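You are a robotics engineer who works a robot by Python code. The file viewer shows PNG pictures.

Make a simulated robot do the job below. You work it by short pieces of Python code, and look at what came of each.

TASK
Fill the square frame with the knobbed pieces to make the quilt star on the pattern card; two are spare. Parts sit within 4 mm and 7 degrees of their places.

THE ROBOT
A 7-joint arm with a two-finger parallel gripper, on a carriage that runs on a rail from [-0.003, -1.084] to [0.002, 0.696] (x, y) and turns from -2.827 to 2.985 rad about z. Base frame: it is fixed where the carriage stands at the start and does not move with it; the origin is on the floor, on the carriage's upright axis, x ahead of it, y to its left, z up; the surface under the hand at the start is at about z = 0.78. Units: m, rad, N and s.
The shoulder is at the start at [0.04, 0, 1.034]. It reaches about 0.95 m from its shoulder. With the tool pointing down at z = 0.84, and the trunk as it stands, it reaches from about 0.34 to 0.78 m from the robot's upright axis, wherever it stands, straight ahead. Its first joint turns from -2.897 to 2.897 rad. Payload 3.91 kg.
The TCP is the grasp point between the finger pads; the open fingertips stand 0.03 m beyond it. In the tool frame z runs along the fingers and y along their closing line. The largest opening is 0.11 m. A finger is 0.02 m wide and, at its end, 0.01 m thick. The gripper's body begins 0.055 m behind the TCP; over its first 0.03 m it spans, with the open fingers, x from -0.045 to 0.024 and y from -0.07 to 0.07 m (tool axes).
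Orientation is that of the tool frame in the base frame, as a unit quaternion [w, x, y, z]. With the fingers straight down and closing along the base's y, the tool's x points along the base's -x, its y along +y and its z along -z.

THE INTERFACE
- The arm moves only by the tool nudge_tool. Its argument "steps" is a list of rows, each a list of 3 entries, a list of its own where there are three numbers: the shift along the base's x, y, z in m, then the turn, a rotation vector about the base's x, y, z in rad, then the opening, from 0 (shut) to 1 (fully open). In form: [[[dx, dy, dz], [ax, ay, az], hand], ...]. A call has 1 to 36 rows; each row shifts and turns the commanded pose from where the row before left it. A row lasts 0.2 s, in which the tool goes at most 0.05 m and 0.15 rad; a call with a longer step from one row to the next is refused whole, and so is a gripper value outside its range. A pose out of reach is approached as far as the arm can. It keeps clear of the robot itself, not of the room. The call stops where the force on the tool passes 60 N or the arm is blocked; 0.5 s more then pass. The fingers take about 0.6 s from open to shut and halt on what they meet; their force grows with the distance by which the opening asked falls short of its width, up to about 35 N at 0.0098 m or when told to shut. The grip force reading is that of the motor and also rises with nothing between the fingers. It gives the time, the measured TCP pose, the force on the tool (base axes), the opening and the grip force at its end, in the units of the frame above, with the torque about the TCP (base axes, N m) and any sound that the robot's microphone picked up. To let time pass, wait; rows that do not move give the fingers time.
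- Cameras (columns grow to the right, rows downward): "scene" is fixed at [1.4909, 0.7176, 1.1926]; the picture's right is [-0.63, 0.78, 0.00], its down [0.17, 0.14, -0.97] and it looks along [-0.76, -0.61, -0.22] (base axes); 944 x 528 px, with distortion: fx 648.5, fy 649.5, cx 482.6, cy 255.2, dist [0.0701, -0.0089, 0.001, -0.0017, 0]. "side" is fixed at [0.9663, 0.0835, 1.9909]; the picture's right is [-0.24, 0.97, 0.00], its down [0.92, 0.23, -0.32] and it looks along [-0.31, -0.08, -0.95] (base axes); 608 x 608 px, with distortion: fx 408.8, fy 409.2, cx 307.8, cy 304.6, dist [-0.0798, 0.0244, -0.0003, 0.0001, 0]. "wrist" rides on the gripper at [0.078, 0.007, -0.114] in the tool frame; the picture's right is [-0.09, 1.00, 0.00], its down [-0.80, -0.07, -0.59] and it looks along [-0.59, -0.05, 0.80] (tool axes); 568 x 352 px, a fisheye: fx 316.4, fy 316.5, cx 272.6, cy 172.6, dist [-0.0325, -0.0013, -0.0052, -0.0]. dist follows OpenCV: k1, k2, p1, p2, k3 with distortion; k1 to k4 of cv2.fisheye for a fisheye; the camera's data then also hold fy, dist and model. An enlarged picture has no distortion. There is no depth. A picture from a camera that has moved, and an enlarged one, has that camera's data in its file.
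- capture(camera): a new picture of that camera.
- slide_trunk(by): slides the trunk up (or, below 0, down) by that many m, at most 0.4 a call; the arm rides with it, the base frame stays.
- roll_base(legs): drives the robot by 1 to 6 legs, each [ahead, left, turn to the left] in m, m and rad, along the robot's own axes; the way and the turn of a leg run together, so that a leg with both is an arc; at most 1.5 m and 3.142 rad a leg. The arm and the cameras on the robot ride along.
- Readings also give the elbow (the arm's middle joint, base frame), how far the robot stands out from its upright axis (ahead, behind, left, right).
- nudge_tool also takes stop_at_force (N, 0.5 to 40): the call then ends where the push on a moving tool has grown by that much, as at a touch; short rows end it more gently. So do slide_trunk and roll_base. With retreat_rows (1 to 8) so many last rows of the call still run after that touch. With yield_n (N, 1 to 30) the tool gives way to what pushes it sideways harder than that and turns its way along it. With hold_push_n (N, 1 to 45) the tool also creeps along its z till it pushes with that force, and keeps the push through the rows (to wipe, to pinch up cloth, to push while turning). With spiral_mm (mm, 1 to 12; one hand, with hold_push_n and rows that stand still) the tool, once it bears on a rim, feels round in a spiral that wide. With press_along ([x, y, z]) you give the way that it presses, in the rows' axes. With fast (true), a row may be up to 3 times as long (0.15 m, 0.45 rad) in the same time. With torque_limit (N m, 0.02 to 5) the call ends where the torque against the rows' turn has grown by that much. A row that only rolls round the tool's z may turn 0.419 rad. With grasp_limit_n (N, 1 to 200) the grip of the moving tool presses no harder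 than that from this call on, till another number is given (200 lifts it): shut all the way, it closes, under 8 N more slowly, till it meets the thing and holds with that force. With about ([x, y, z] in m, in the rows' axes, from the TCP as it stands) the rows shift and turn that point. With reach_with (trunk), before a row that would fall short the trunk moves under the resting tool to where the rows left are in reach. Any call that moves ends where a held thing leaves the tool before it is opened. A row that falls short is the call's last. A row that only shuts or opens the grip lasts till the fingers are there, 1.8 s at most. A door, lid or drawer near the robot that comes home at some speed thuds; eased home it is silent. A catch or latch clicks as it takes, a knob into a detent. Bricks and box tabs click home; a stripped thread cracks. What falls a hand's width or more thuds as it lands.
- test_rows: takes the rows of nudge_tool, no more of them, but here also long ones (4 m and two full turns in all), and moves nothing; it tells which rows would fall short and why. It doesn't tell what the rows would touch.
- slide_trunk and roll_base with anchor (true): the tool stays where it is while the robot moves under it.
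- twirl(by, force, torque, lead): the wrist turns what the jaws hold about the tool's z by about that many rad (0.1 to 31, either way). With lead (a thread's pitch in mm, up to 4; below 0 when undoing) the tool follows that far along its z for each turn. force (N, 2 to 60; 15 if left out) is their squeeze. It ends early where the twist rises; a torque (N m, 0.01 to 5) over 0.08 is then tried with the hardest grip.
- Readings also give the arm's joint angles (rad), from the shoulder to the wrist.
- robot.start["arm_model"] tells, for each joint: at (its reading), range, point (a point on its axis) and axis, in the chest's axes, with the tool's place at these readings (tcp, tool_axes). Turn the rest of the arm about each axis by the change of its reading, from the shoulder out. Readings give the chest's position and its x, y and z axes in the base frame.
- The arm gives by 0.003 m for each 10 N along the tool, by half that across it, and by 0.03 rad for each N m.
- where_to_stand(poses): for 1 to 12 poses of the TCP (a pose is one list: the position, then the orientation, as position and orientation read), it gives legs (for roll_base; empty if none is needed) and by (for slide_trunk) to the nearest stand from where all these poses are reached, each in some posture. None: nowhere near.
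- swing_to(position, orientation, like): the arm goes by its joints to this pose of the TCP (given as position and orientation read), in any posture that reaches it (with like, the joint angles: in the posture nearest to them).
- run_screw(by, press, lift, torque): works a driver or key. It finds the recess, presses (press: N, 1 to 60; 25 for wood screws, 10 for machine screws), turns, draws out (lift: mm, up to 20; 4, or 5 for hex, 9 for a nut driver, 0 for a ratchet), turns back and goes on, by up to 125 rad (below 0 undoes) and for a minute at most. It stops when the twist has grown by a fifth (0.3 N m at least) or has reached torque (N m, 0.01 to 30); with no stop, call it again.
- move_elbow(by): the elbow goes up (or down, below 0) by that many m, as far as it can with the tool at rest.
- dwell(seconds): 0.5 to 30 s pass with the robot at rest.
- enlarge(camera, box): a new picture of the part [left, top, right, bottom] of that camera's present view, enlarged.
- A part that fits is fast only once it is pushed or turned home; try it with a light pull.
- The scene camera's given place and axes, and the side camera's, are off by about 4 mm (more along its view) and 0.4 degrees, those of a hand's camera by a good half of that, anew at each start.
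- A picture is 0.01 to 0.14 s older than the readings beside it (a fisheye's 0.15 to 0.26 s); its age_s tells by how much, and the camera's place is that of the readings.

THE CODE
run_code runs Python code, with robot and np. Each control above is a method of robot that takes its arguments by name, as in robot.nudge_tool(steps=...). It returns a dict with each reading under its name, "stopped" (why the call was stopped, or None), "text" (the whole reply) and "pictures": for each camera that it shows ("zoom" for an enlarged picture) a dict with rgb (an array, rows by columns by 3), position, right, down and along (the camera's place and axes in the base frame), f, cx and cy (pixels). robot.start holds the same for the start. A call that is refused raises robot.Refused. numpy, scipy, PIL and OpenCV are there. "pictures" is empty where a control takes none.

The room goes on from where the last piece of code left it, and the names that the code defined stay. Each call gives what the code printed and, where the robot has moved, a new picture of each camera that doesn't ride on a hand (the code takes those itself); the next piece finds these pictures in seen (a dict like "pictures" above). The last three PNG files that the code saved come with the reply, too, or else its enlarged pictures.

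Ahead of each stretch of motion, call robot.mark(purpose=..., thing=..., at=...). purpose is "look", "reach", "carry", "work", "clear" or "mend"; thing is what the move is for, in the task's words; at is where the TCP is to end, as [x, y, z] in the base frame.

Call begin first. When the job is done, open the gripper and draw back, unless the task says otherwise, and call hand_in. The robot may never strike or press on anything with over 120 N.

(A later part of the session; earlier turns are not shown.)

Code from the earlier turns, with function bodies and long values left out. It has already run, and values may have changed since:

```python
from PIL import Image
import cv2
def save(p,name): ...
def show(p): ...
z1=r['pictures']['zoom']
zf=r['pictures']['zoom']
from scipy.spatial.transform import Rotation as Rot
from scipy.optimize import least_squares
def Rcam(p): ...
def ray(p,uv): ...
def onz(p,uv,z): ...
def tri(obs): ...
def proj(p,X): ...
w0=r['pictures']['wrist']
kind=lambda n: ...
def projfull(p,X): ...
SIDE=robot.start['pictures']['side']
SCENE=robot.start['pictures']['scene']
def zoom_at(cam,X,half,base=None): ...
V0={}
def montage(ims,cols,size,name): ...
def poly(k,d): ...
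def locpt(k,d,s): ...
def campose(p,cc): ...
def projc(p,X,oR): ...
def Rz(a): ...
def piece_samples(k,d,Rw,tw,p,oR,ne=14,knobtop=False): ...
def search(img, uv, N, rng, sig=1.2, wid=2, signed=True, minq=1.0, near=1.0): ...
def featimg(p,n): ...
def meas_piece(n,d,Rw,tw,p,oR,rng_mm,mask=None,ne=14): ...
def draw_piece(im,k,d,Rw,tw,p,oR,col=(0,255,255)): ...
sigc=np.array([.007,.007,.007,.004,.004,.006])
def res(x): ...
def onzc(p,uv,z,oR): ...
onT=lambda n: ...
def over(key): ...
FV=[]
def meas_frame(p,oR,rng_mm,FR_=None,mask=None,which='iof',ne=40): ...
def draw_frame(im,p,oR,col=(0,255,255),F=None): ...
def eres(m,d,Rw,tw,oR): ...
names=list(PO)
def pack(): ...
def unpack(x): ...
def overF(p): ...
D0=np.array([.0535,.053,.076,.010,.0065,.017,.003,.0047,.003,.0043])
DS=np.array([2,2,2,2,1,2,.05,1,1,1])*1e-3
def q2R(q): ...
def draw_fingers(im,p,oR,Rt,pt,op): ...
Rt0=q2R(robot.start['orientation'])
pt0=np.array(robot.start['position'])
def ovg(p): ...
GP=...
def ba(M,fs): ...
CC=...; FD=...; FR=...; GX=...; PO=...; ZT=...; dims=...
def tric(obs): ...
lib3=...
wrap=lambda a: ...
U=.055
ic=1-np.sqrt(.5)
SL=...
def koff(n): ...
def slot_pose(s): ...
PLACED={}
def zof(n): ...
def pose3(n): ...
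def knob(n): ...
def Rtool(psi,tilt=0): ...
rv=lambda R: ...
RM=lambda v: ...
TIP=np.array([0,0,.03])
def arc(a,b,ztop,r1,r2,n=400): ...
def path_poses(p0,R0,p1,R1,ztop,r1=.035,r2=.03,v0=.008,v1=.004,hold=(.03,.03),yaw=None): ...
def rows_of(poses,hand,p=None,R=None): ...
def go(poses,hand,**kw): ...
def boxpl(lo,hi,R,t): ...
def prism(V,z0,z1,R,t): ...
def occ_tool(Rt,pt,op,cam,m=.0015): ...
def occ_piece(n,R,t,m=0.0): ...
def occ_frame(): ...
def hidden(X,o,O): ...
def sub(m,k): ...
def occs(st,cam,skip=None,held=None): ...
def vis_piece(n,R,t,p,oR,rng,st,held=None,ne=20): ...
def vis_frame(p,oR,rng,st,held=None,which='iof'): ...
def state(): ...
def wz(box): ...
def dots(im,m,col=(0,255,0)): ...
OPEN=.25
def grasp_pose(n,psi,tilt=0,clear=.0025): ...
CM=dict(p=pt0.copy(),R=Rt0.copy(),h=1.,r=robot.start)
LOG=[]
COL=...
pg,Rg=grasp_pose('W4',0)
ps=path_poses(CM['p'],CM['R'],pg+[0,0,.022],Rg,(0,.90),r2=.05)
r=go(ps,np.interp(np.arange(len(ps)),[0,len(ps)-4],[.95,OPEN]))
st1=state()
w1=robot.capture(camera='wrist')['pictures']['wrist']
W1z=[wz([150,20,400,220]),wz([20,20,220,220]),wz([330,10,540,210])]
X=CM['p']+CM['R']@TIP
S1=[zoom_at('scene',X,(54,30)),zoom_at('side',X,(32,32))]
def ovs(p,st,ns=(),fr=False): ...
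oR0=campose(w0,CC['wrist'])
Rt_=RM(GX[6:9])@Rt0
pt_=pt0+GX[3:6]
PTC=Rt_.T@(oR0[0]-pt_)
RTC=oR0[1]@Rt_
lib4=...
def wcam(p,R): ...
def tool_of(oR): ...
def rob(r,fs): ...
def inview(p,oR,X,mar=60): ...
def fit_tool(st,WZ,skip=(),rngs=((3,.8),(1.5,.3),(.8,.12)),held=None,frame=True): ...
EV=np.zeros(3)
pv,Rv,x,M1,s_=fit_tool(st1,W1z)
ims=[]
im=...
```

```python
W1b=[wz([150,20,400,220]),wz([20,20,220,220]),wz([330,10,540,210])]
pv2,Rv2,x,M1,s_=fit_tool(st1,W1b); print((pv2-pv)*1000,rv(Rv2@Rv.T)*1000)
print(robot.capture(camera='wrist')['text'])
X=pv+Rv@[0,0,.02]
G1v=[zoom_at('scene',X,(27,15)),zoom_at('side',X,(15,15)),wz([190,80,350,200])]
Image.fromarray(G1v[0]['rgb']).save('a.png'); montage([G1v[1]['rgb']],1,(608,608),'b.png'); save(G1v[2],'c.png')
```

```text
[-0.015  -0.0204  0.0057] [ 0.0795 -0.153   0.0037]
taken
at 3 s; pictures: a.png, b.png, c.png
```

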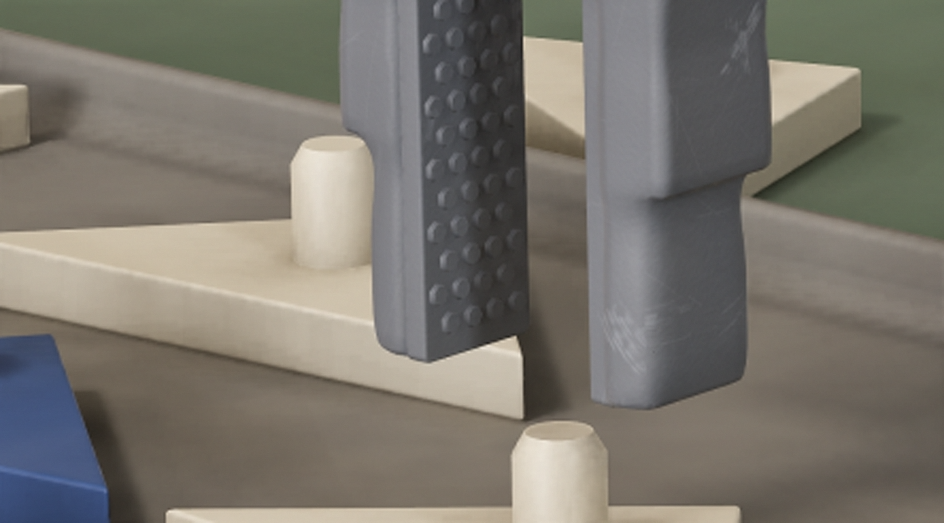

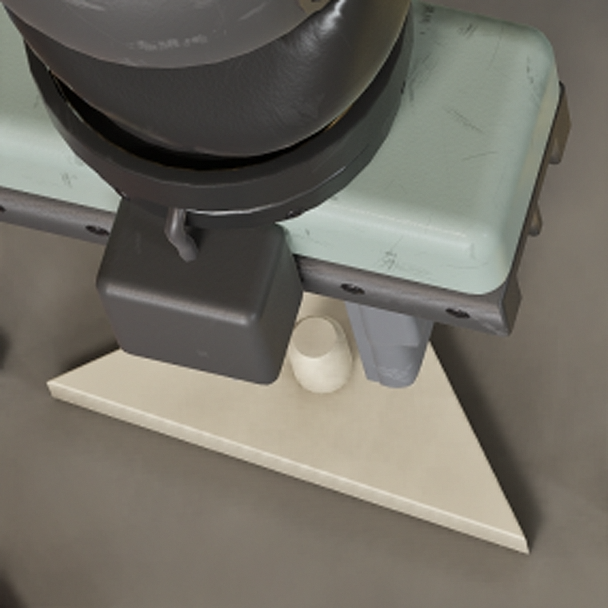

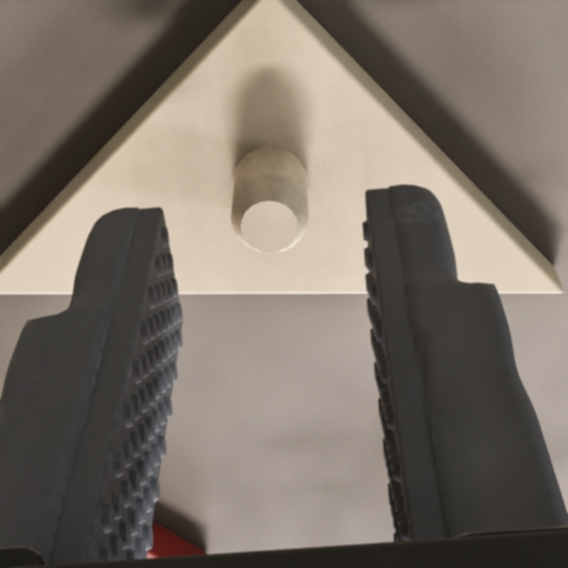

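```python
lib5=r'''
def locpt(k,d,s):
    V,K=poly(k,d)
    if s[0] in 'eE':
        i,t,l=s[1:4]; q=V[i]*(1-t)+V[(i+1)%len(V)]*t; return np.array([q[0],q[1],l*d[3]])+d[10]*np.array(s[4])
    _,ph,l=s; u=np.array([np.cos(ph),np.sin(ph)])
    if s[0]=='k': q=K+d[4]*u; return np.array([q[0],q[1],d[3]+l*(d[5]-d[6])])
    q=K+d[7]*u; return np.array([q[0],q[1],d[3]+d[5]])
def piece_samples(k,d,Rw,tw,p,oR,ne=14):
    V,K=poly(k,d); n=len(V); cl=Rw.T@(oR[0]-tw); S=[];T=[];O=[]; up=np.array([0,0,1.])
    nr=[np.array([(V[(i+1)%n]-V[i])[1],-(V[(i+1)%n]-V[i])[0],0]) for i in range(n)]; nr=[x/np.linalg.norm(x) for x in nr]
    dist=[nr[i][:2]@(cl[:2]-V[i]) for i in range(n)]; vis=[x>0 for x in dist]
    for i in range(n):
        e=np.r_[V[(i+1)%n]-V[i],0]; e=e/np.linalg.norm(e); a=np.arctan2(abs(dist[i]),cl[2]); sg=-1 if vis[i] else 1
        bv=nr[i]*(np.cos(a)-1)+sg*up*(np.sin(a)-1)
        for t in np.linspace(.06,.94,ne):
            if not(vis[i] and p['cam']=='wrist' and a<.12):
                S.append(('e',i,t,0 if vis[i] else 1,bv)); T.append(e); O.append(nr[i]+sg*up)
            if vis[i] and p['cam']=='wrist' and (Rw@nr[i])[0]<-.2:
                S.append(('E',i,t,1,-.293*(nr[i]+up))); T.append(e); O.append(nr[i]-up)
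        if vis[i]!=vis[i-1] and abs(cl[2])/np.linalg.norm(cl)<0.6 and (k=='Q' or i==0):
            o=nr[i]+nr[i-1]; w=np.cross(cl-np.r_[V[i],0],up); w/=np.linalg.norm(w); w*=np.sign(w@o)
            for l in (.3,.5,.7): S.append(('e',i,0,l,w-o)); T.append(up); O.append(o)
    nb=len(S); az=np.arctan2(cl[1]-K[1],cl[0]-K[0])
    for sg in(1,-1):
        ph=az+sg*np.arccos(min(1,d[4]/np.linalg.norm(cl[:2]-K)))
        for l in np.linspace(.1,.92,7): S.append(('k',ph,l)); T.append([0,0,1]); O.append([np.cos(ph),np.sin(ph),0])
    for ph in az+np.pi+np.linspace(-.7,.7,5):
        S.append(('t',ph,1)); T.append([-np.sin(ph),np.cos(ph),0]); O.append([np.cos(ph),np.sin(ph),1])
    L=np.array([locpt(k,d,s) for s in S]); f=lambda L:projc(p,L@Rw.T+tw,oR)
    uv=f(L); tv=f(L+1e-4*np.array(T))-uv; ov=f(L+1e-4*np.array(O))-uv
    N=np.c_[tv[:,1],-tv[:,0]]; N/=np.linalg.norm(N,axis=1)[:,None]; N*=np.sign((N*ov).sum(1))[:,None]
    sc=p['f']/((tw-oR[0])@oR[1][2])
    hb=cv2.convexHull(f(np.array([[*v,z] for v in V for z in(0,d[3])])).astype(np.float32))
    hk=cv2.convexHull(f(np.array([locpt(k,d,s) for ph in np.linspace(0,6.28,20) for s in(('k',ph,0),('k',ph,1),('t',ph,1))])).astype(np.float32))
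    keep=np.array([cv2.pointPolygonTest(hk if i<nb else hb,(float(uv[i,0]),float(uv[i,1])),True)<-0.0012*sc for i in range(len(S))])
    return [s for s,q in zip(S,keep) if q],uv[keep],N[keep],sc
def meas_piece(n,d,Rw,tw,p,oR,rng_mm,mask=None,ne=14):
    k=kind(n); S,uv,N,sc=piece_samples(k,d,Rw,tw,p,oR,ne)
    off,ok,q=search(featimg(p,n),uv,N,max(2,rng_mm*1e-3*sc))
    if p['cam']=='wrist':   # where the lit top edge is used, leave out the dim foot of that side
        E_={s[1] for s in S if s[0]=='E'}; ok&=np.array([not(s[0]=='e' and s[3]==0 and s[1] in E_) for s in S])
    S=[s for s,o in zip(S,ok) if o]; E=np.eye(len(d))
    A=np.array([[locpt(k,e,s) for e in E] for s in S]).reshape(-1,len(d),3).transpose(0,2,1)
    return dict(A=A,m=(uv+off[:,None]*N)[ok],N=N[ok],sc=sc,p=p,n=n,S=S)
'''
exec(lib5)
dims=np.r_[dims[:10],.0005]; D0=np.r_[D0[:10],.0005]; DS=np.r_[DS[:10],.0005]
GP1=[(G1v[0],-1,-1,(427,362)),(G1v[0],1,-1,(528,333)),(G1v[0],-1,1,(592,401)),(G1v[1],-1,1,(366,379)),(G1v[2],1,-1,(161,207)),(G1v[2],1,1,(366,190))]
STOPS=[dict(st=dict(p=pt0,R=Rt0,pr=pt0,Rr=Rt0,op=.11),gp=GP,wz=[(p,[n]) for (n,c),p in V0.items() if c=='wrist'],x=GX[3:9].copy()),
       dict(st=st1,gp=GP1,wz=[(W1z[0],['W4']),(W1z[1],['W3','B2','R1','O1']),(W1z[2],['Y1','Y2','R4']),(G1v[2],['W4'])],x=np.r_[pv-st1['pr'],rv(Rv@st1['Rr'].T)])]
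PT0=np.array([.078,.007,-.114]); RT0=Rcam(w0)@Rt0
HE=np.r_[PTC-PT0,rv(RTC@RT0.T)]; FG=np.array([.0097,.0009,.03])
def ba2(rng=.8,fs=.15):
    global CC,dims,ZT,FR,FD,PO,HE,FG,PTC,RTC
    M=[(meas_piece(n,dims,*pose3(n),p,campose(p,CC[c]),rng),c) for (n,c),p in V0.items() if c!='wrist']
    M+=[(meas_frame(p,campose(p,CC[p['cam']]),rng),p['cam']) for p in FV]
    for i,S in enumerate(STOPS):
        p_,R_=S['st']['pr']+S['x'][:3],RM(S['x'][3:])@S['st']['Rr']; s2=dict(S['st'],p=p_,R=R_,po={n:pose3(n) for n in names})
        for w,ns in S['wz']:
            M+=[(vis_piece(n,*pose3(n),w,wcam(p_,R_),rng,s2),i) for n in ns]
    x0=np.r_[CC['side'],CC['scene'],HE,dims,ZT['tray'],ZT['table'],FR,FD,FG,np.concatenate([PO[n] for n in names]),np.concatenate([S['x'] for S in STOPS])]
    def un(x): return x[:6],x[6:12],x[12:18],x[18:29],{'tray':x[29],'table':x[30]},x[31:34],x[34:38],x[38:41],{n:x[41+3*i:44+3*i] for i,n in enumerate(names)},x[41+3*len(names):].reshape(-1,6)
    def res(x):
        c1,c2,he,d,zt,fr,fd,fg,po,sx=un(x); oR={'side':campose(SIDE,c1),'scene':campose(SCENE,c2)}; rg=[]
        for i,S in enumerate(STOPS):
            p_,R_=S['st']['pr']+sx[i,:3],RM(sx[i,3:])@S['st']['Rr']; oR[i]=(p_+R_@(PT0+he[:3]),RM(he[3:])@RT0@R_.T)
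            rg+=[(projc(p,p_+R_@[a*fg[0],b*(S['st']['op']/2+fg[1]),fg[2]],oR[i if p['cam']=='wrist' else p['cam']])[0]-uv)/2. for p,a,b,uv in S['gp']]
        r=np.concatenate([eres(m,fd,Rz(fr[2]),np.r_[fr[:2],0],oR[c]) if m['n']=='F' else eres(m,d,Rz(po[m['n']][2]),np.r_[po[m['n']][:2],zt[onT(m['n'])]],oR[c]) for m,c in M])
        return np.r_[rob(r,fs)*.8,c1/sigc,c2/sigc,he/[.003,.003,.003,.004,.004,.004],(d-D0)/DS,(x-x0)/.1,(fg-[.01,.001,.03])/.0007,(sx/[.0007,.0007,.0007,.002,.002,.002]).ravel(),np.concatenate(rg)]
    s=least_squares(res,x0,x_scale=.001,max_nfev=40)
    CC['side'],CC['scene'],HE,dims,ZT,FR,FD,FG,PO,sx=un(s.x); PTC=PT0+HE[:3]; RTC=RM(HE[3:])@RT0
    for S,q in zip(STOPS,sx): S['x']=q
    print(dims*1000,ZT,FR,FD,FG,'\nHE',HE*1000,'\n',sx*1000,np.median(abs(s.fun[:2000]))*fs/.4)
    return s
for _ in range(3): sb=ba2()
print(sb.fun[-32:]*2,CC)
```

```text
[53.789  53.38   76.1129  9.4136  6.1986 17.1667  3.      4.6523  3.0283  4.2793  0.0581] {'tray': np.float64(0.7861696368480873), 'table': np.float64(0.780225183432592)} [ 0.5308  0.2088 -0.0435] [0.1102 0.1321 0.8091 0.7999] [0.0097 0.0011 0.0297] 
HE [-1.7924  2.7338  2.5267 -3.0941 -2.5788 -1.9437] 
 [[-0.2436  0.3942 -1.2068  0.6321  0.9883 -0.0165]
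 [ 0.1661 -0.5523  1.3722 -0.2511 -0.9608 -0.3354]] 0.0453491652760825
[53.786  53.3458 76.1178  9.4369  6.1994 17.1504  3.      4.6623  3.0196  4.2792  0.0875] {'tray': np.float64(0.7861775701890813), 'table': np.float64(0.7802419089401642)} [ 0.5308  0.2088 -0.0436] [0.1102 0.1321 0.8091 0.8   ] [0.0097 0.0011 0.0297] 
HE [-1.7725  2.7186  2.5427 -2.9786 -2.651  -2.0035] 
 [[-0.2849  0.3702 -1.2211  0.7299  0.8447 -0.0057]
 [ 0.2088 -0.5193  1.3848 -0.341  -0.8521 -0.3337]] 0.04321269308951
[53.7867 53.3481 76.1188  9.4372  6.1994 17.1502  3.      4.6618  3.0199  4.2795  0.0888] {'tray': np.float64(0.7861774637287106), 'table': np.float64(0.7802410525583215)} [ 0.5308  0.2088 -0.0436] [0.1102 0.1321 0.8091 0.8   ] [0.0097 0.0011 0.0297] 
HE [-1.7733  2.719   2.5438 -2.9802 -2.6489 -2.0044] 
 [[-0.2859  0.3696 -1.2213  0.7334  0.8387 -0.0078]
 [ 0.2099 -0.5184  1.3848 -0.3449 -0.8458 -0.3318]] 0.04319694321722805
[ 0.4791  2.1992 -2.0247  1.5324  0.1121  2.3182 -1.0167  1.8915  0.0846 -1.238  -0.2984  1.5682  2.7325 -0.6248  3.3332 -3.5297 -0.8572  0.3513
 -2.0697 -2.3866 -3.8119 -4.1758 -1.6975 -7.7852  0.186  -2.6885  2.558   2.867   0.3171 -0.6505  1.6412 -0.6499] {'side': array([-0.0019, -0.0001, -0.0031,  0.0027,  0.004 ,  0.0027]), 'scene': array([-0.0027,  0.0081, -0.0008,  0.0011,  0.0031, -0.0007]), 'wrist': array([-0.0034, -0.0027, -0.0027,  0.0038, -0.0011,  0.0032])}
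at 3 s; pictures: none, as the robot has not moved
```

```python
def tool_given(w):
    R=Rcam(w).T@RT0; return np.array(w['position'])-R@PT0,R
exec(lib4.replace("tool_of(campose(WZ[0],CC['wrist']))","tool_given(WZ[0])"))
pa,Ra,x,M1,s_=fit_tool(st1,W1z)
r=robot.dwell(seconds=.5); print(r['time'],r['position'],r['orientation'],r['joint angles'])
W1b=[wz([150,20,400,220]),wz([20,20,220,220]),wz([330,10,540,210])]; show(W1b[0])
pb,Rb,x,M1,s_=fit_tool(st1,W1b); print((pb-pa)*1000,rv(Rb@Ra.T)*1000)
```

```text
3.3 [0.5808, -0.1483, 0.8509] [-0.001, 0.0, 1.0, 0.002] [0.309, 0.74, 0.054, 1.634, -0.047, 0.768, -0.236]
{'position': array([ 0.503 , -0.1427,  0.9657]), 'right': array([0.0877, 0.9962, 0.0044]), 'down': array([ 0.801 , -0.0731,  0.5941]), 'along': array([ 0.5921, -0.0487, -0.8044]), 'f': 612.1, 'cx': 277.6, 'cy': 408.3, 'age_s': 0.19, 'rgb': (568, 568, 3), 'cam': 'wrist'}
[-0.1833 -0.3727 -1.7136] [-0.2243 -0.2465 -0.1823]
at 3 s; pictures: scene, side, 104_zoom.png, 105_zoom.png, 106_zoom.png
```

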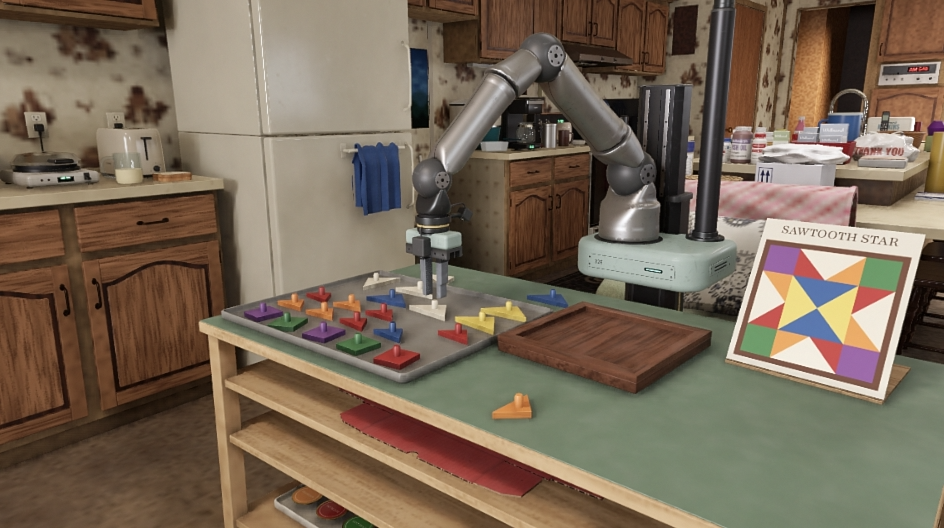

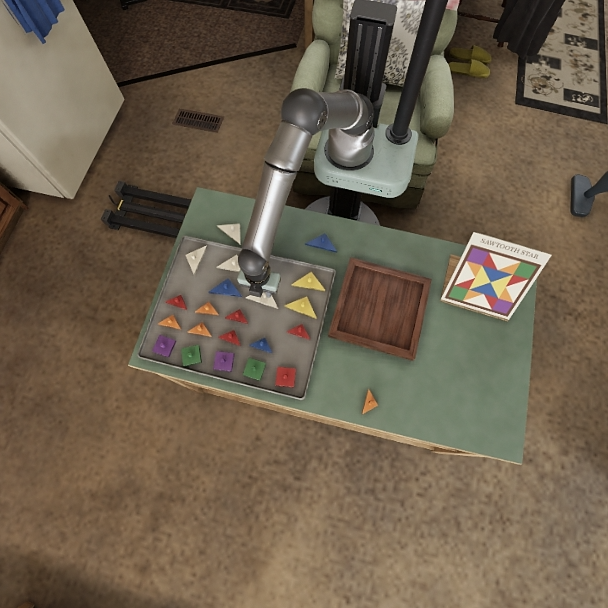

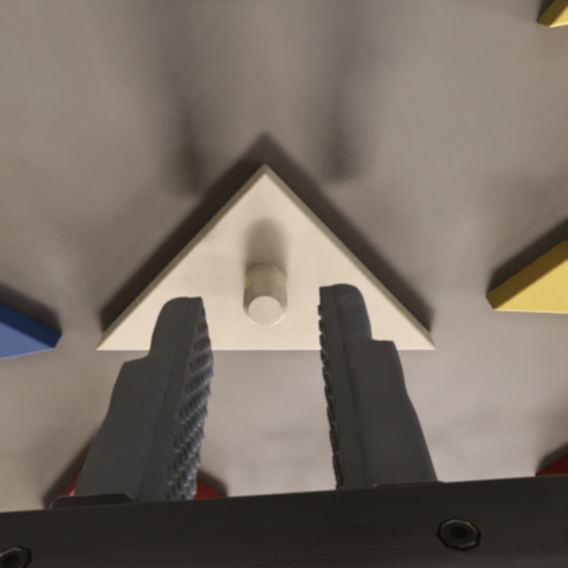

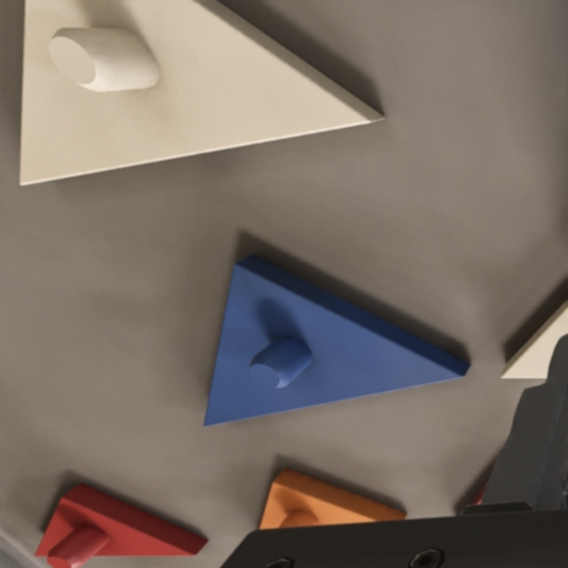

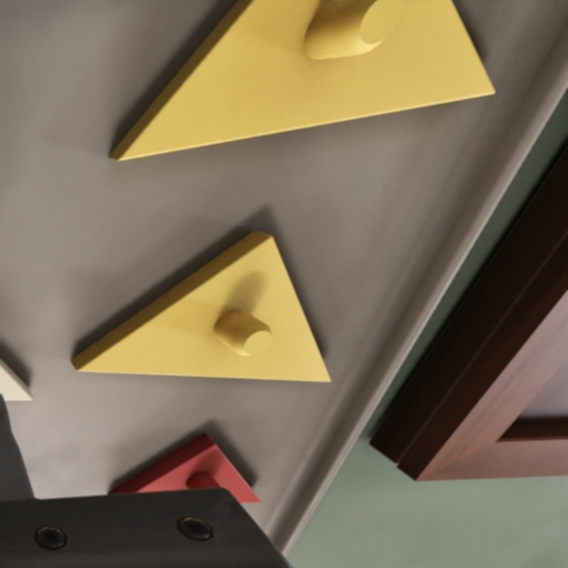

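```python
CM['r']=r; st1=state()
STOPS[1]['st']=st1; STOPS[1]['wz']=[(W1b[0],['W4']),(W1b[1],['W3','B2','R1','O1']),(W1b[2],['Y1','Y2','R4'])]; STOPS[1]['x']=np.r_[pb-st1['pr'],rv(Rb@st1['Rr'].T)]
for _ in range(2): sb=ba2()
print(sb.fun[-32:]*2)
pv,Rv,x,M1,s_=fit_tool(st1,W1b); print('vision-cmd',(pv-CM['p'])*1000,rv(Rv@CM['R'].T)*1000)
PO0={n:PO[n].copy() for n in names}
def line(p1,R1,fr):
    p0,R0=CM['p'],CM['R']; w=rv(R1@R0.T)
    return [(p0+(p1-p0)*f,RM(w*f)@R0) for f in fr]
pg,Rg=grasp_pose('W4',0)
pc=CM['p']+pg-pv; Rc=Rg@Rv.T@CM['R']; print((pc-CM['p'])*1000)
if np.linalg.norm((pc-CM['p'])[:2])<.003:
    robot.mark(purpose='reach',thing='white triangle',at=pc.tolist())
    r=go(line(pc,Rc,[.4,.8,1,1,1]),[OPEN]*4+[0.])
    print(r['text'])
    st2=state(); W2z=[wz([150,20,400,220]),wz([20,20,220,220]),wz([330,10,540,210])]
    pv,Rv,x,M1,s_=fit_tool(st2,W2z,skip=['W4']); print('vision-cmd',(pv-CM['p'])*1000,rv(Rv@CM['R'].T)*1000,'vision-goal',(pv-pg)*1000)
    S2=zoom_at('scene',pv+Rv@TIP,(54,30))
    Image.fromarray(ovs(S2,dict(st2,p=pv,R=Rv),['W4'])).save('b.png')
    im=W2z[0]['rgb'].copy(); draw_piece(im,'L',dims,*pose3('W4'),W2z[0],wcam(pv,Rv)); Image.fromarray(im).save('a.png')
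```

```text
[53.8028 53.3441 76.1319  9.4396  6.2014 17.1604  3.      4.6332  3.0177  4.329   0.068 ] {'tray': np.float64(0.7865445593016005), 'table': np.float64(0.780628177167793)} [ 0.5314  0.2091 -0.044 ] [0.1103 0.1322 0.8095 0.8003] [0.0097 0.0009 0.0297] 
HE [-1.9862  2.9272  3.5257 -2.0761 -1.8218 -2.5642] 
 [[-0.2205  0.5271 -0.5613  0.8532  0.7294  0.3346]
 [ 0.1459 -0.637   0.6796  0.3461 -1.0582 -0.135 ]] 0.04063576738103302
[53.8041 53.3777 76.139   9.4258  6.2019 17.1661  3.      4.6362  3.0239  4.3262  0.0574] {'tray': np.float64(0.7865185634165188), 'table': np.float64(0.7805988760748735)} [ 0.5313  0.2092 -0.0439] [0.1103 0.1322 0.8094 0.8003] [0.0097 0.0009 0.0297] 
HE [-1.9584  2.8332  3.4468 -1.9252 -2.175  -2.5383] 
 [[-0.1892  0.5906 -0.6086  0.6256  1.1512  0.2185]
 [ 0.1207 -0.7124  0.7294  0.4758 -1.4963 -0.0546]] 0.04129348339516945
[ 1.7889  0.7715 -0.8407  0.0521  0.075   0.8038  0.0531  1.5663  1.0458 -1.6736 -0.4262  0.8429  0.1842  0.5266  1.397  -1.7982  0.1621  0.5806
 -1.1533 -1.4101 -2.6338 -0.54   -0.718  -4.1037 -0.0952  0.4074  0.8916  0.8529 -0.0656 -0.0997  0.7128 -0.1717]
vision-cmd [-0.7764  0.4957  0.0695] [4.7611 0.3212 0.2281]
[  0.9214   0.5313 -22.8322]
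 t 4.8 rows 5 stop None read-cmd mm [ 0.3  1.4 -1.2] mrad [-5.2  2.3  0.2] F [1.1, 0.4, -0.2] op 0.0108 34.8 
time: 4.8
position: [0.5825, -0.1479, 0.8272]
orientation: [-0.001, 0.0, 1.0, -0.005]
force: [1.1, 0.4, -0.2]
mean force: [0.13, -0.19, -0.15]
ft_torque: [0.01, -0.01, 0.0]
opening: 0.0108
gripper_force: 34.8
joint angles: [0.293, 0.782, 0.042, 1.634, -0.058, 0.726, -0.22]
elbow: [0.3223, -0.0834, 1.2783]
joints allow a turn about the tool's z of: [4.014, -3.491]
trunk travel left (down, up): [-0.479, 0.111]
robot x, y, heading: [-0.0014, -0.0024, -0.002]
stands out: [0.636, 0.209, 0.906, 1.295]
chest position: [0.0009, 0.0006, 1.034]
chest axes: [[1.0, 0.0, 0.0], [0.0, 1.0, 0.0], [0.0, 0.0, 1.0]]
vision-cmd [-0.1845  1.3847 -0.5761] [-4.5676  6.2773 -0.2951] vision-goal [ 0.5919  0.889  -0.6456]
at 5 s; pictures: scene, side, b.png, a.png
```

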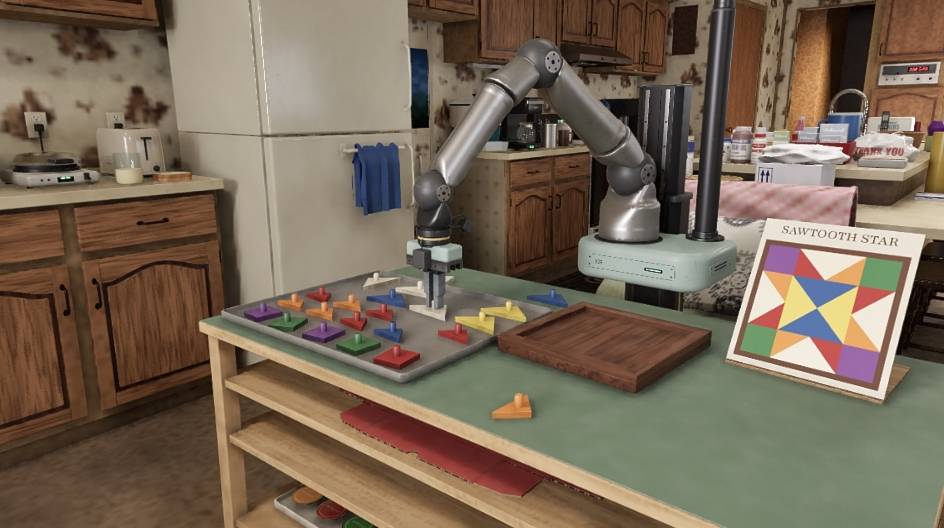

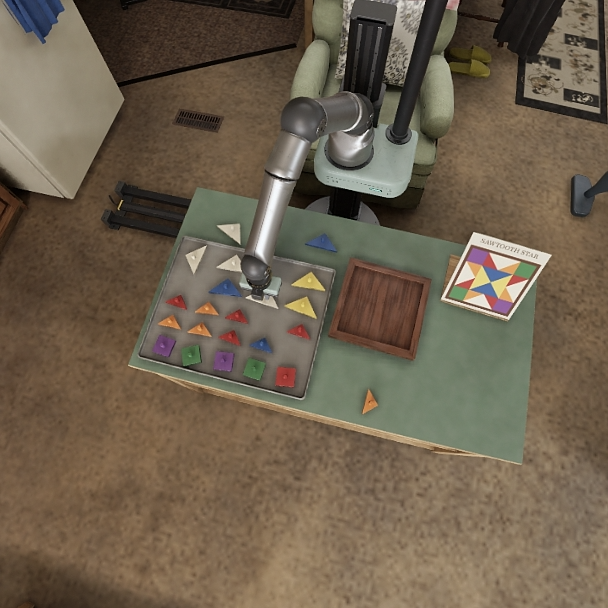

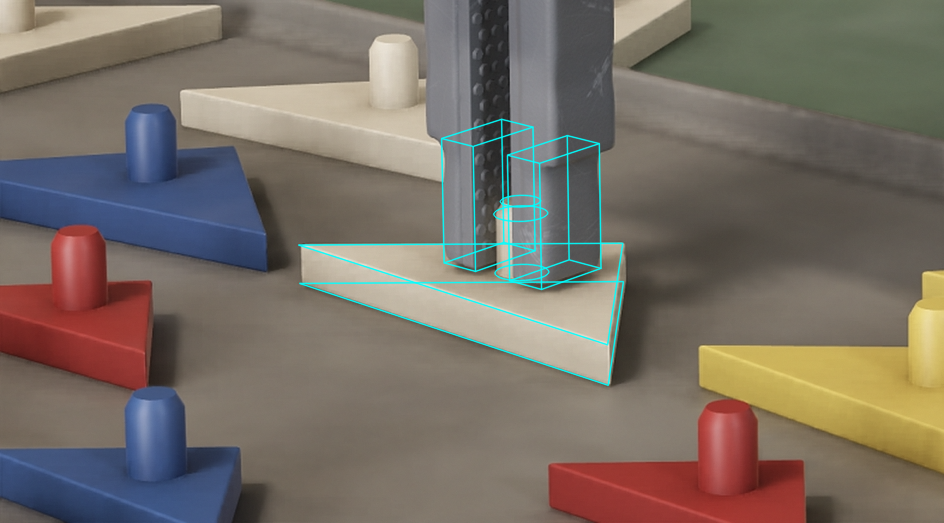

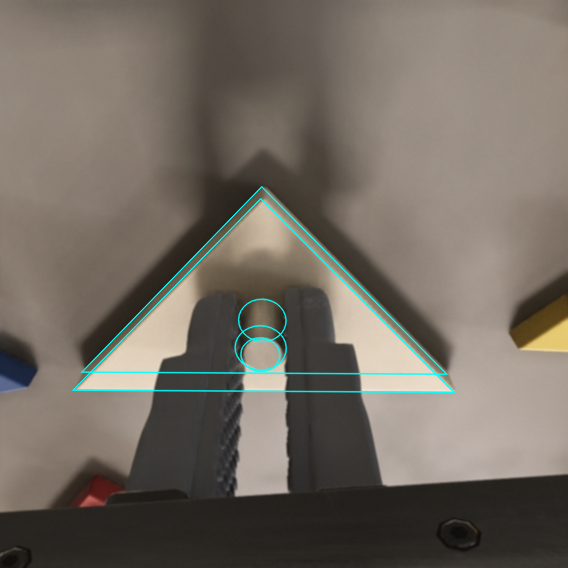

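```python
lib6=r'''
def shots(X=None,wrist=True):
    X=CM['p']+CM['R']@TIP-[0,0,.006] if X is None else X
    Z=[zoom_at('scene',X,(47,26)),zoom_at('side',X,(28,28))]
    if wrist: Z+=[wz([150,5,400,215]),wz([30,5,230,215]),wz([320,5,530,205])]
    return Z
def fit_held(n,H,Z,st,rngs=((3,.8),(1.5,.3),(.7,.12)),useT=True,sigH=(.001,.0007,.001,.006,.008,.03)):
    p0,R0=tool_given(Z[2]); p0=p0+EV; x=np.zeros(12); fo={c:campose(b,CC[c]) for c,b in(('side',SIDE),('scene',SCENE))}
    def un(x):
        p,R=p0+x[:3],RM(x[3:6])@R0; return p,R,R@RM(x[9:12])@H[0],p+R@(H[1]+x[6:9])
    for rng,fs in rngs:
        p,R,Rp,tp=un(x); oR=wcam(p,R); s2=dict(st,p=p,R=R); held=(n,Rp,tp); M=[]
        for j,w in enumerate(Z):
            if j<3:
                m=vis_piece(n,Rp,tp,w,fo.get(w['cam'],oR),rng,s2,held,ne=24); M.append(sub(m,np.array([s[0] in 'eE' for s in m['S']],bool)))
            if w['cam']=='wrist':
                for q in names:
                    if q!=n and (useT or q in PLACED) and inview(w,oR,st['po'][q][1]): M.append(vis_piece(q,*st['po'][q],w,oR,min(rng,2),s2,held,ne=12))
                M.append(vis_frame(w,oR,min(rng,2),s2,held))
        M=[m for m in M if len(m['m'])]
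        def raw(x):
            p,R,Rp,tp=un(x); oR=wcam(p,R)
            return [.5*eres(m,FD,Rz(FR[2]),np.r_[FR[:2],0],oR) if m['n']=='F' else eres(m,dims,*((Rp,tp) if m['n']==n else st['po'][m['n']]),fo.get(m['p']['cam'],oR)) for m in M]
        s=least_squares(lambda x:np.r_[x/[.001,.001,.001,.0015,.0015,.0015,*sigH],rob(np.concatenate(raw(x)),fs)],x,x_scale=.001); x=s.x
    p,R,Rp,tp=un(x); rr=raw(x)
    info={m['p']['cam']:(len(r),round(float(np.median(abs(r))),2)) for m,r in zip(M,rr) if m['n']==n}
    return dict(n=n,p=p,R=R,Rp=Rp,tp=tp,H=(R.T@Rp,R.T@(tp-p)),M=M,Z=Z,x=x,info=info,q=np.r_[tp[:2],np.arctan2(Rp[1,0],Rp[0,0])])
def pic_held(f,name='a.png',goal=None):
    ims=[]
    for w in f['Z'][:3]:
        oR=wcam(f['p'],f['R']) if w['cam']=='wrist' else campose(w,CC[w['cam']]); im=w['rgb'].copy()
        for m in f['M']:
            if m['p'] is w: dots(im,m,(0,255,0) if m['n']==f['n'] else (0,255,255))
        ims.append(cv2.resize(im,(int(im.shape[1]*440/im.shape[0]),440),interpolation=cv2.INTER_AREA))
    Image.fromarray(np.hstack(ims)).save(name)
def verts(n,q): return poly(kind(n),dims)[0]@Rz(q[2])[:2,:2].T+q[:2]
def sep(A,B):
    best=-9
    for P,Q in((A,B),(B,A)):
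        E=np.roll(P,-1,0)-P; N=np.c_[E[:,1],-E[:,0]]/np.linalg.norm(E,axis=1)[:,None]
        best=max(best,((Q@N.T).min(0)-(P*N).sum(1)).max())
    return best
def gaps(n,q,lim=.006):
    V=verts(n,q); L=(V-FR[:2])@Rz(FR[2])[:2,:2]
    g={'+x':FD[0]-L[:,0].max(),'-x':FD[0]+L[:,0].min(),'+y':FD[0]-L[:,1].max(),'-y':FD[0]+L[:,1].min()}
    for o in PLACED:
        if o!=n and np.linalg.norm(PO[o][:2]-q[:2])<.125: g[o]=sep(V,verts(o,PO[o]))
    return {k:round(float(v)*1000,2) for k,v in g.items() if v<lim}
mingap=lambda n,q:min([6.]+list(gaps(n,q).values()))
def entry(n,q,want=2.2,rmax=.0055):
    best=(-99,q)
    for r_ in np.arange(0,rmax+1e-6,.00025):
        for a in (np.arange(48)*np.pi/24+FR[2] if r_ else [0]):
            e=q+[r_*np.cos(a),r_*np.sin(a),0]; sc=min(want,mingap(n,e))-r_*100
            if sc>best[0]: best=(sc,e)
    return best[1]
def tool_for(H,q,z):
    R=Rz(q[2])@H[0].T; return np.r_[q[:2],z]-R@H[1],R
def cmd_for(f,q,z,gt=1.):
    # commanded pose that takes the measured piece to (q,z); gt: share of its tilt that is corrected
    w=rv(Rz(q[2])@f['Rp'].T); w[:2]*=gt; dR=RM(w)
    return CM['p']+np.r_[q[:2],z]+dR@(f['p']-f['tp'])-f['p'],dR@CM['R']
def report(f,q):
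    print(' piece-goal mm',((f['q']-q)[:2]*1000).round(2),'deg',np.degrees(wrap(f['q'][2]-q[2])).round(2),'over floor',round((f['tp'][2]-FD[3])*1000,2),'tilt mrad',(rv(f['Rp']@Rz(-f['q'][2]))[:2]*1000).round(1),gaps(f['n'],f['q']),f['info'])
    print('   vis-cmd',((f['p']-CM['p'])*1000).round(2),(rv(f['R']@CM['R'].T)*1000).round(1),'x',(f['x']*1000).round(1))
    HIST.append(dict(i=len(LOG)-1,**{k:f[k] for k in('n','p','R','Rp','tp','H','x')}))
HIST=[]
'''
exec(lib6)
n='W4'; pw,Rw_=tool_given(W2z[0]); Rp,tp=pose3(n); H=(Rw_.T@Rp,Rw_.T@(tp-pw))
f=fit_held(n,H,[S2,zoom_at('side',tp,(28,28))]+W2z,st2); report(f,PO[n]); print(f['H'][1],f['tp'][2]-ZT['tray'])
goal=slot_pose('Wb'); ent=entry(n,goal); print(gaps(n,goal),(ent-goal)*1000)
ph,Rh=tool_for(f['H'],ent,FD[2]+.004)
ps=path_poses(CM['p'],CM['R'],ph,Rh,(.86,.865),r1=.035,r2=.025); ps+=[ps[-1]]
robot.mark(purpose='carry',thing='white triangle',at=tool_for(f['H'],goal,FD[3])[0].tolist())
r=go(ps,0.)
f=fit_held(n,f['H'],shots(),state()); report(f,ent); pic_held(f)
```

```text
piece-goal mm [-0.08  0.64] deg -0.07 over floor -13.58 tilt mrad [-1.   0.1] {'-y': -299.3} {'scene': (60, 0.04), 'side': (30, 0.02), 'wrist': (55, 0.05)}
   vis-cmd [-0.27  1.31 -0.54] [-3.7  3.4 -0.3] x [ 1.6  1.2 -0.  -0.7  1.6  0.4  1.6 -0.5 -0.2  0.3 -1.4  1.6]
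[-0.0038 -0.0002  0.0412] 0.00015812405252346728
{'+x': 0.79} [-1.4305  0.4514  0.    ]
 t 8.1 rows 16 stop None read-cmd mm [ 0.5  0.3 -1. ] mrad [-2.4 -0.8 -2.5] F [-0.1, -1.1, -0.3] op 0.0108 35.5 
 piece-goal mm [-0.35  0.91] deg -0.09 over floor 12.3 tilt mrad [-2.9  4.4] {'+x': 2.54} {'scene': (54, 0.03), 'side': (30, 0.02), 'wrist': (25, 0.02)}
   vis-cmd [-0.38  0.47  1.26] [-3.  -1.7 -2.1] x [-0.3  0.6  1.2 -0.7  0.7 -0.3  0.   0.6  2.1 -0.4  6.  -0.6]
at 8 s; pictures: scene, side, a.png
```

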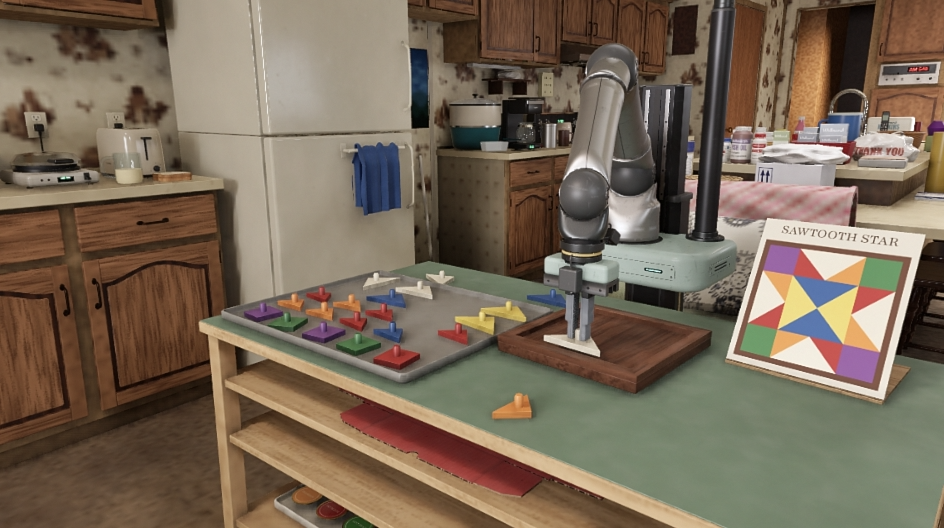

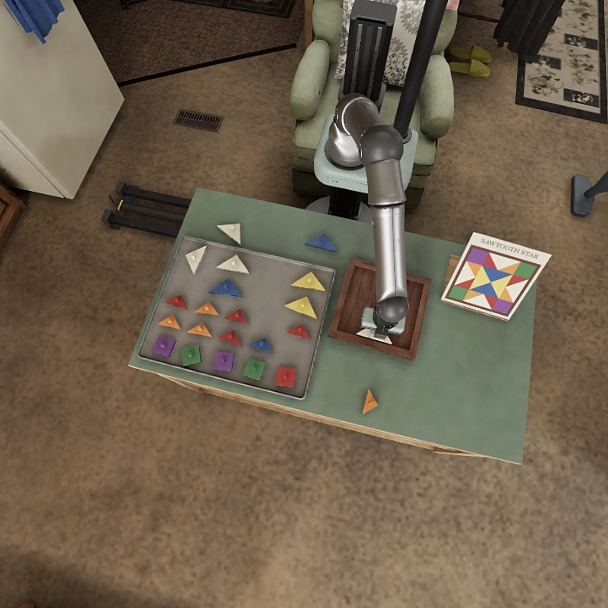

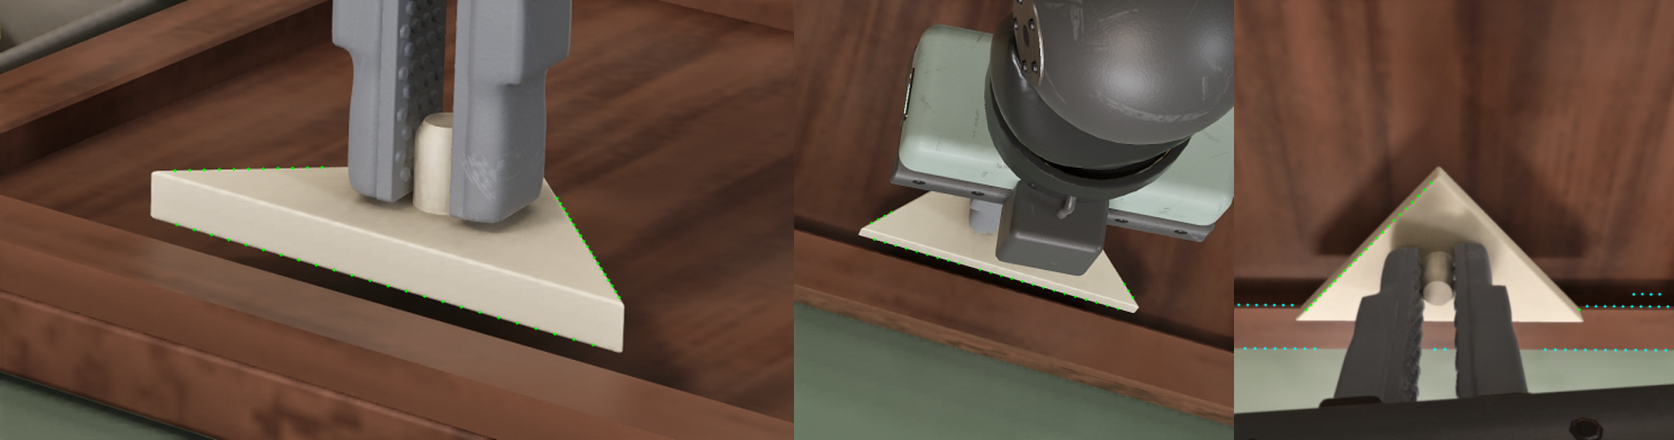

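```python
Hg=HIST[0]['H']
exec(lib6.replace("HIST=[]","").replace("m=vis_piece(n,Rp,tp,w,fo.get(w['cam'],oR),rng,s2,held,ne=24)","m=vis_piece(n,Rp,tp,w,fo.get(w['cam'],oR),min(rng,wr) if j==2 else rng,s2,held,ne=24)").replace("useT=True,sigH=(.001,.0007,.001,.006,.008,.03)","useT=True,wr=.8,sigH=(.0003,.0003,.0003,.004,.006,.01)"))
f=fit_held(n,Hg,f['Z'],state()); report(f,ent); pic_held(f)
Image.fromarray(ovs(f['Z'][0],dict(state(),p=f['p'],R=f['R']))).save('b.png')
def pic_env(f,name='c.png'):
    ims=[]
    for w in [f['Z'][3],f['Z'][2],f['Z'][4]]:
        im=w['rgb'].copy()
        for m in f['M']:
            if m['p'] is w: dots(im,m)
        ims.append(im)
    montage(ims,3,(520,520),name)
pic_env(f)
```

```text
piece-goal mm [0.09 0.14] deg -0.15 over floor 13.81 tilt mrad [-4.6 -3.1] {'+x': 2.02} {'scene': (18, 0.06), 'side': (29, 0.03), 'wrist': (51, 0.03)}
   vis-cmd [-0.27  0.45  1.19] [-3.2 -1.2 -2.4] x [-0.2  0.6  1.2 -0.9  1.1 -0.6 -0.3 -0.2  0.6  1.5 -1.8  0.3]
at 8 s; pictures: a.png, b.png, c.png
```

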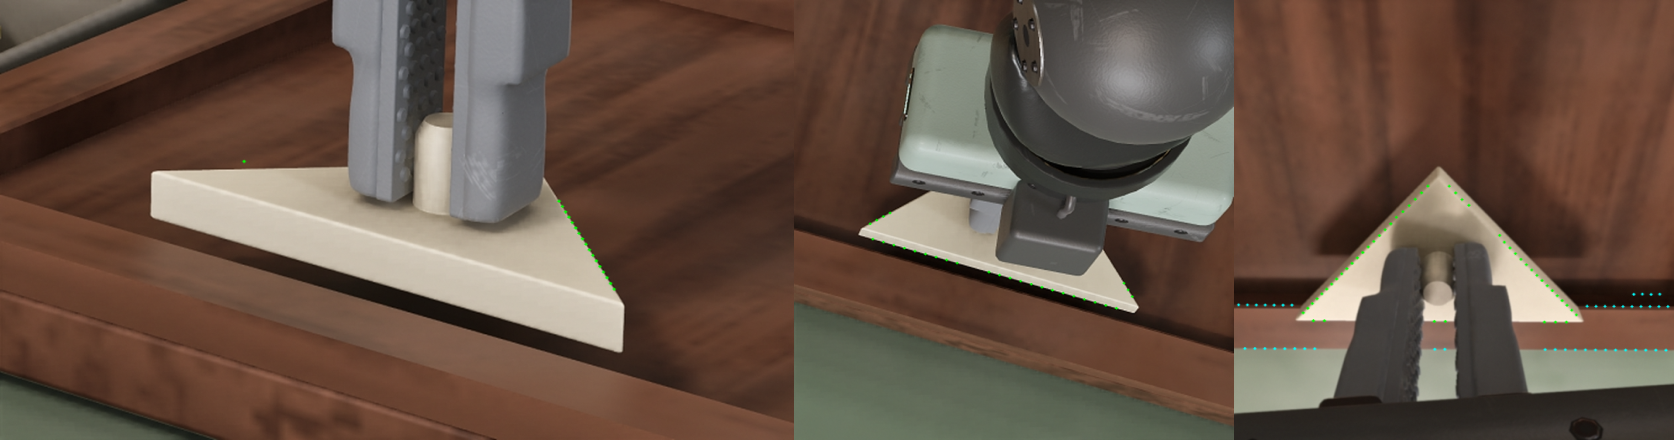

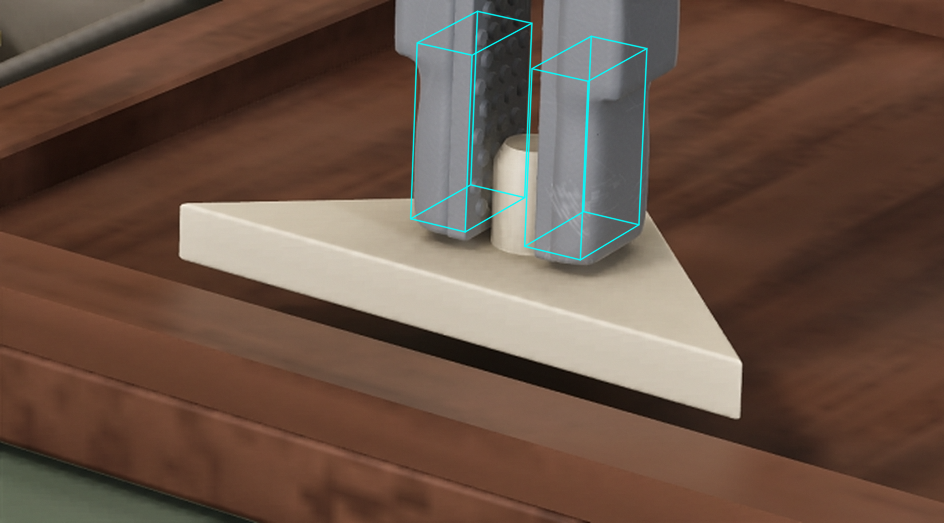

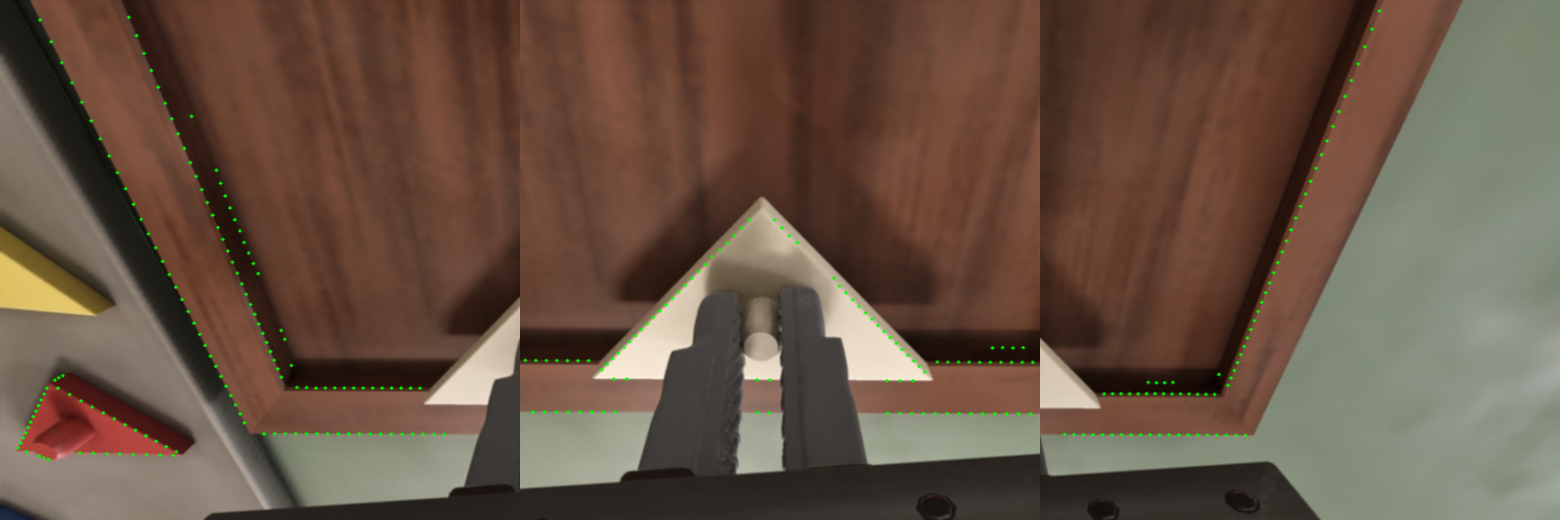

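```python
lib6b=lib6.replace("HIST=[]","").replace("m=vis_piece(n,Rp,tp,w,fo.get(w['cam'],oR),rng,s2,held,ne=24)","m=vis_piece(n,Rp,tp,w,fo.get(w['cam'],oR),min(rng,wr) if j==2 else rng,s2,held,ne=24)").replace("useT=True,sigH=(.001,.0007,.001,.006,.008,.03)","useT=True,env=True,wr=.8,sigH=(.0003,.0003,.0003,.004,.006,.01)").replace("if w['cam']=='wrist':\n                for q","if w['cam']=='wrist' and env:\n                for q")
exec(lib6b)
f=fit_held(n,Hg,f['Z'],state(),env=False); report(f,ent)
def curve(p1,R1,fz,fxy,fr):
    p0,R0=CM['p'],CM['R']; w=rv(R1@R0.T); d=p1-p0
    return [(p0+d*[b,b,a],RM(w*c)@R0) for a,b,c in zip(fz,fxy,fr)]
pc,Rc=cmd_for(f,goal,FD[3]+.0015,gt=0); print((pc-CM['p'])*1000)
ps=curve(pc,Rc,[.2,.42,.64,.84,.96,1],[0,0,.3,.65,.9,1],[.5,1,1,1,1,1]); ps+=[ps[-1]]*3
r=go(ps,0.,stop_at_force=4)
f=fit_held(n,f['H'],shots(),state()); report(f,goal); pic_held(f)
f2=fit_held(n,f['H'],f['Z'],state(),env=False); report(f2,goal)
```

```text
piece-goal mm [-0.33  0.95] deg -0.13 over floor 12.27 tilt mrad [-2.8  1.6] {'+x': 2.49} {'scene': (53, 0.04), 'side': (28, 0.01), 'wrist': (51, 0.02)}
   vis-cmd [-0.45  1.15 -0.9 ] [-2.3 -1.9 -1.6] x [-0.4  1.3 -0.9 -0.   0.4  0.2 -0.  -0.1  0.   0.3  3.6  0.7]
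[  1.7615  -1.4113 -10.7666]
 t 10.1 rows 9 stop None read-cmd mm [-1.6  1.9 -0.8] mrad [-0.4 -0.7 -2.8] F [-0.2, -0.3, -0.7] op 0.0108 35.0 
 piece-goal mm [-0.62  0.31] deg -0.2 over floor 1.66 tilt mrad [-7.5 -1. ] {'+x': 1.24} {'scene': (29, 0.04), 'side': (7, 0.05), 'wrist': (55, 0.02)}
   vis-cmd [-0.94  1.48 -0.81] [-1.2 -0.3 -3.1] x [-1.1  0.9  0.3  0.5  2.   0.7  0.1 -0.1 -0.1  6.  -3.9  2. ]
 piece-goal mm [-0.43  0.25] deg -0.19 over floor 1.83 tilt mrad [-6.  -3.8] {'+x': 1.05} {'scene': (29, 0.01), 'side': (7, 0.01), 'wrist': (55, 0.02)}
   vis-cmd [-0.79  1.4  -0.72] [-1.5 -2.2 -3.6] x [-1.   0.8  0.4  0.2  0.1  0.2  0.   0.  -0.1 -1.8 -1.  -0.6]
at 10 s; pictures: scene, side, a.png
```

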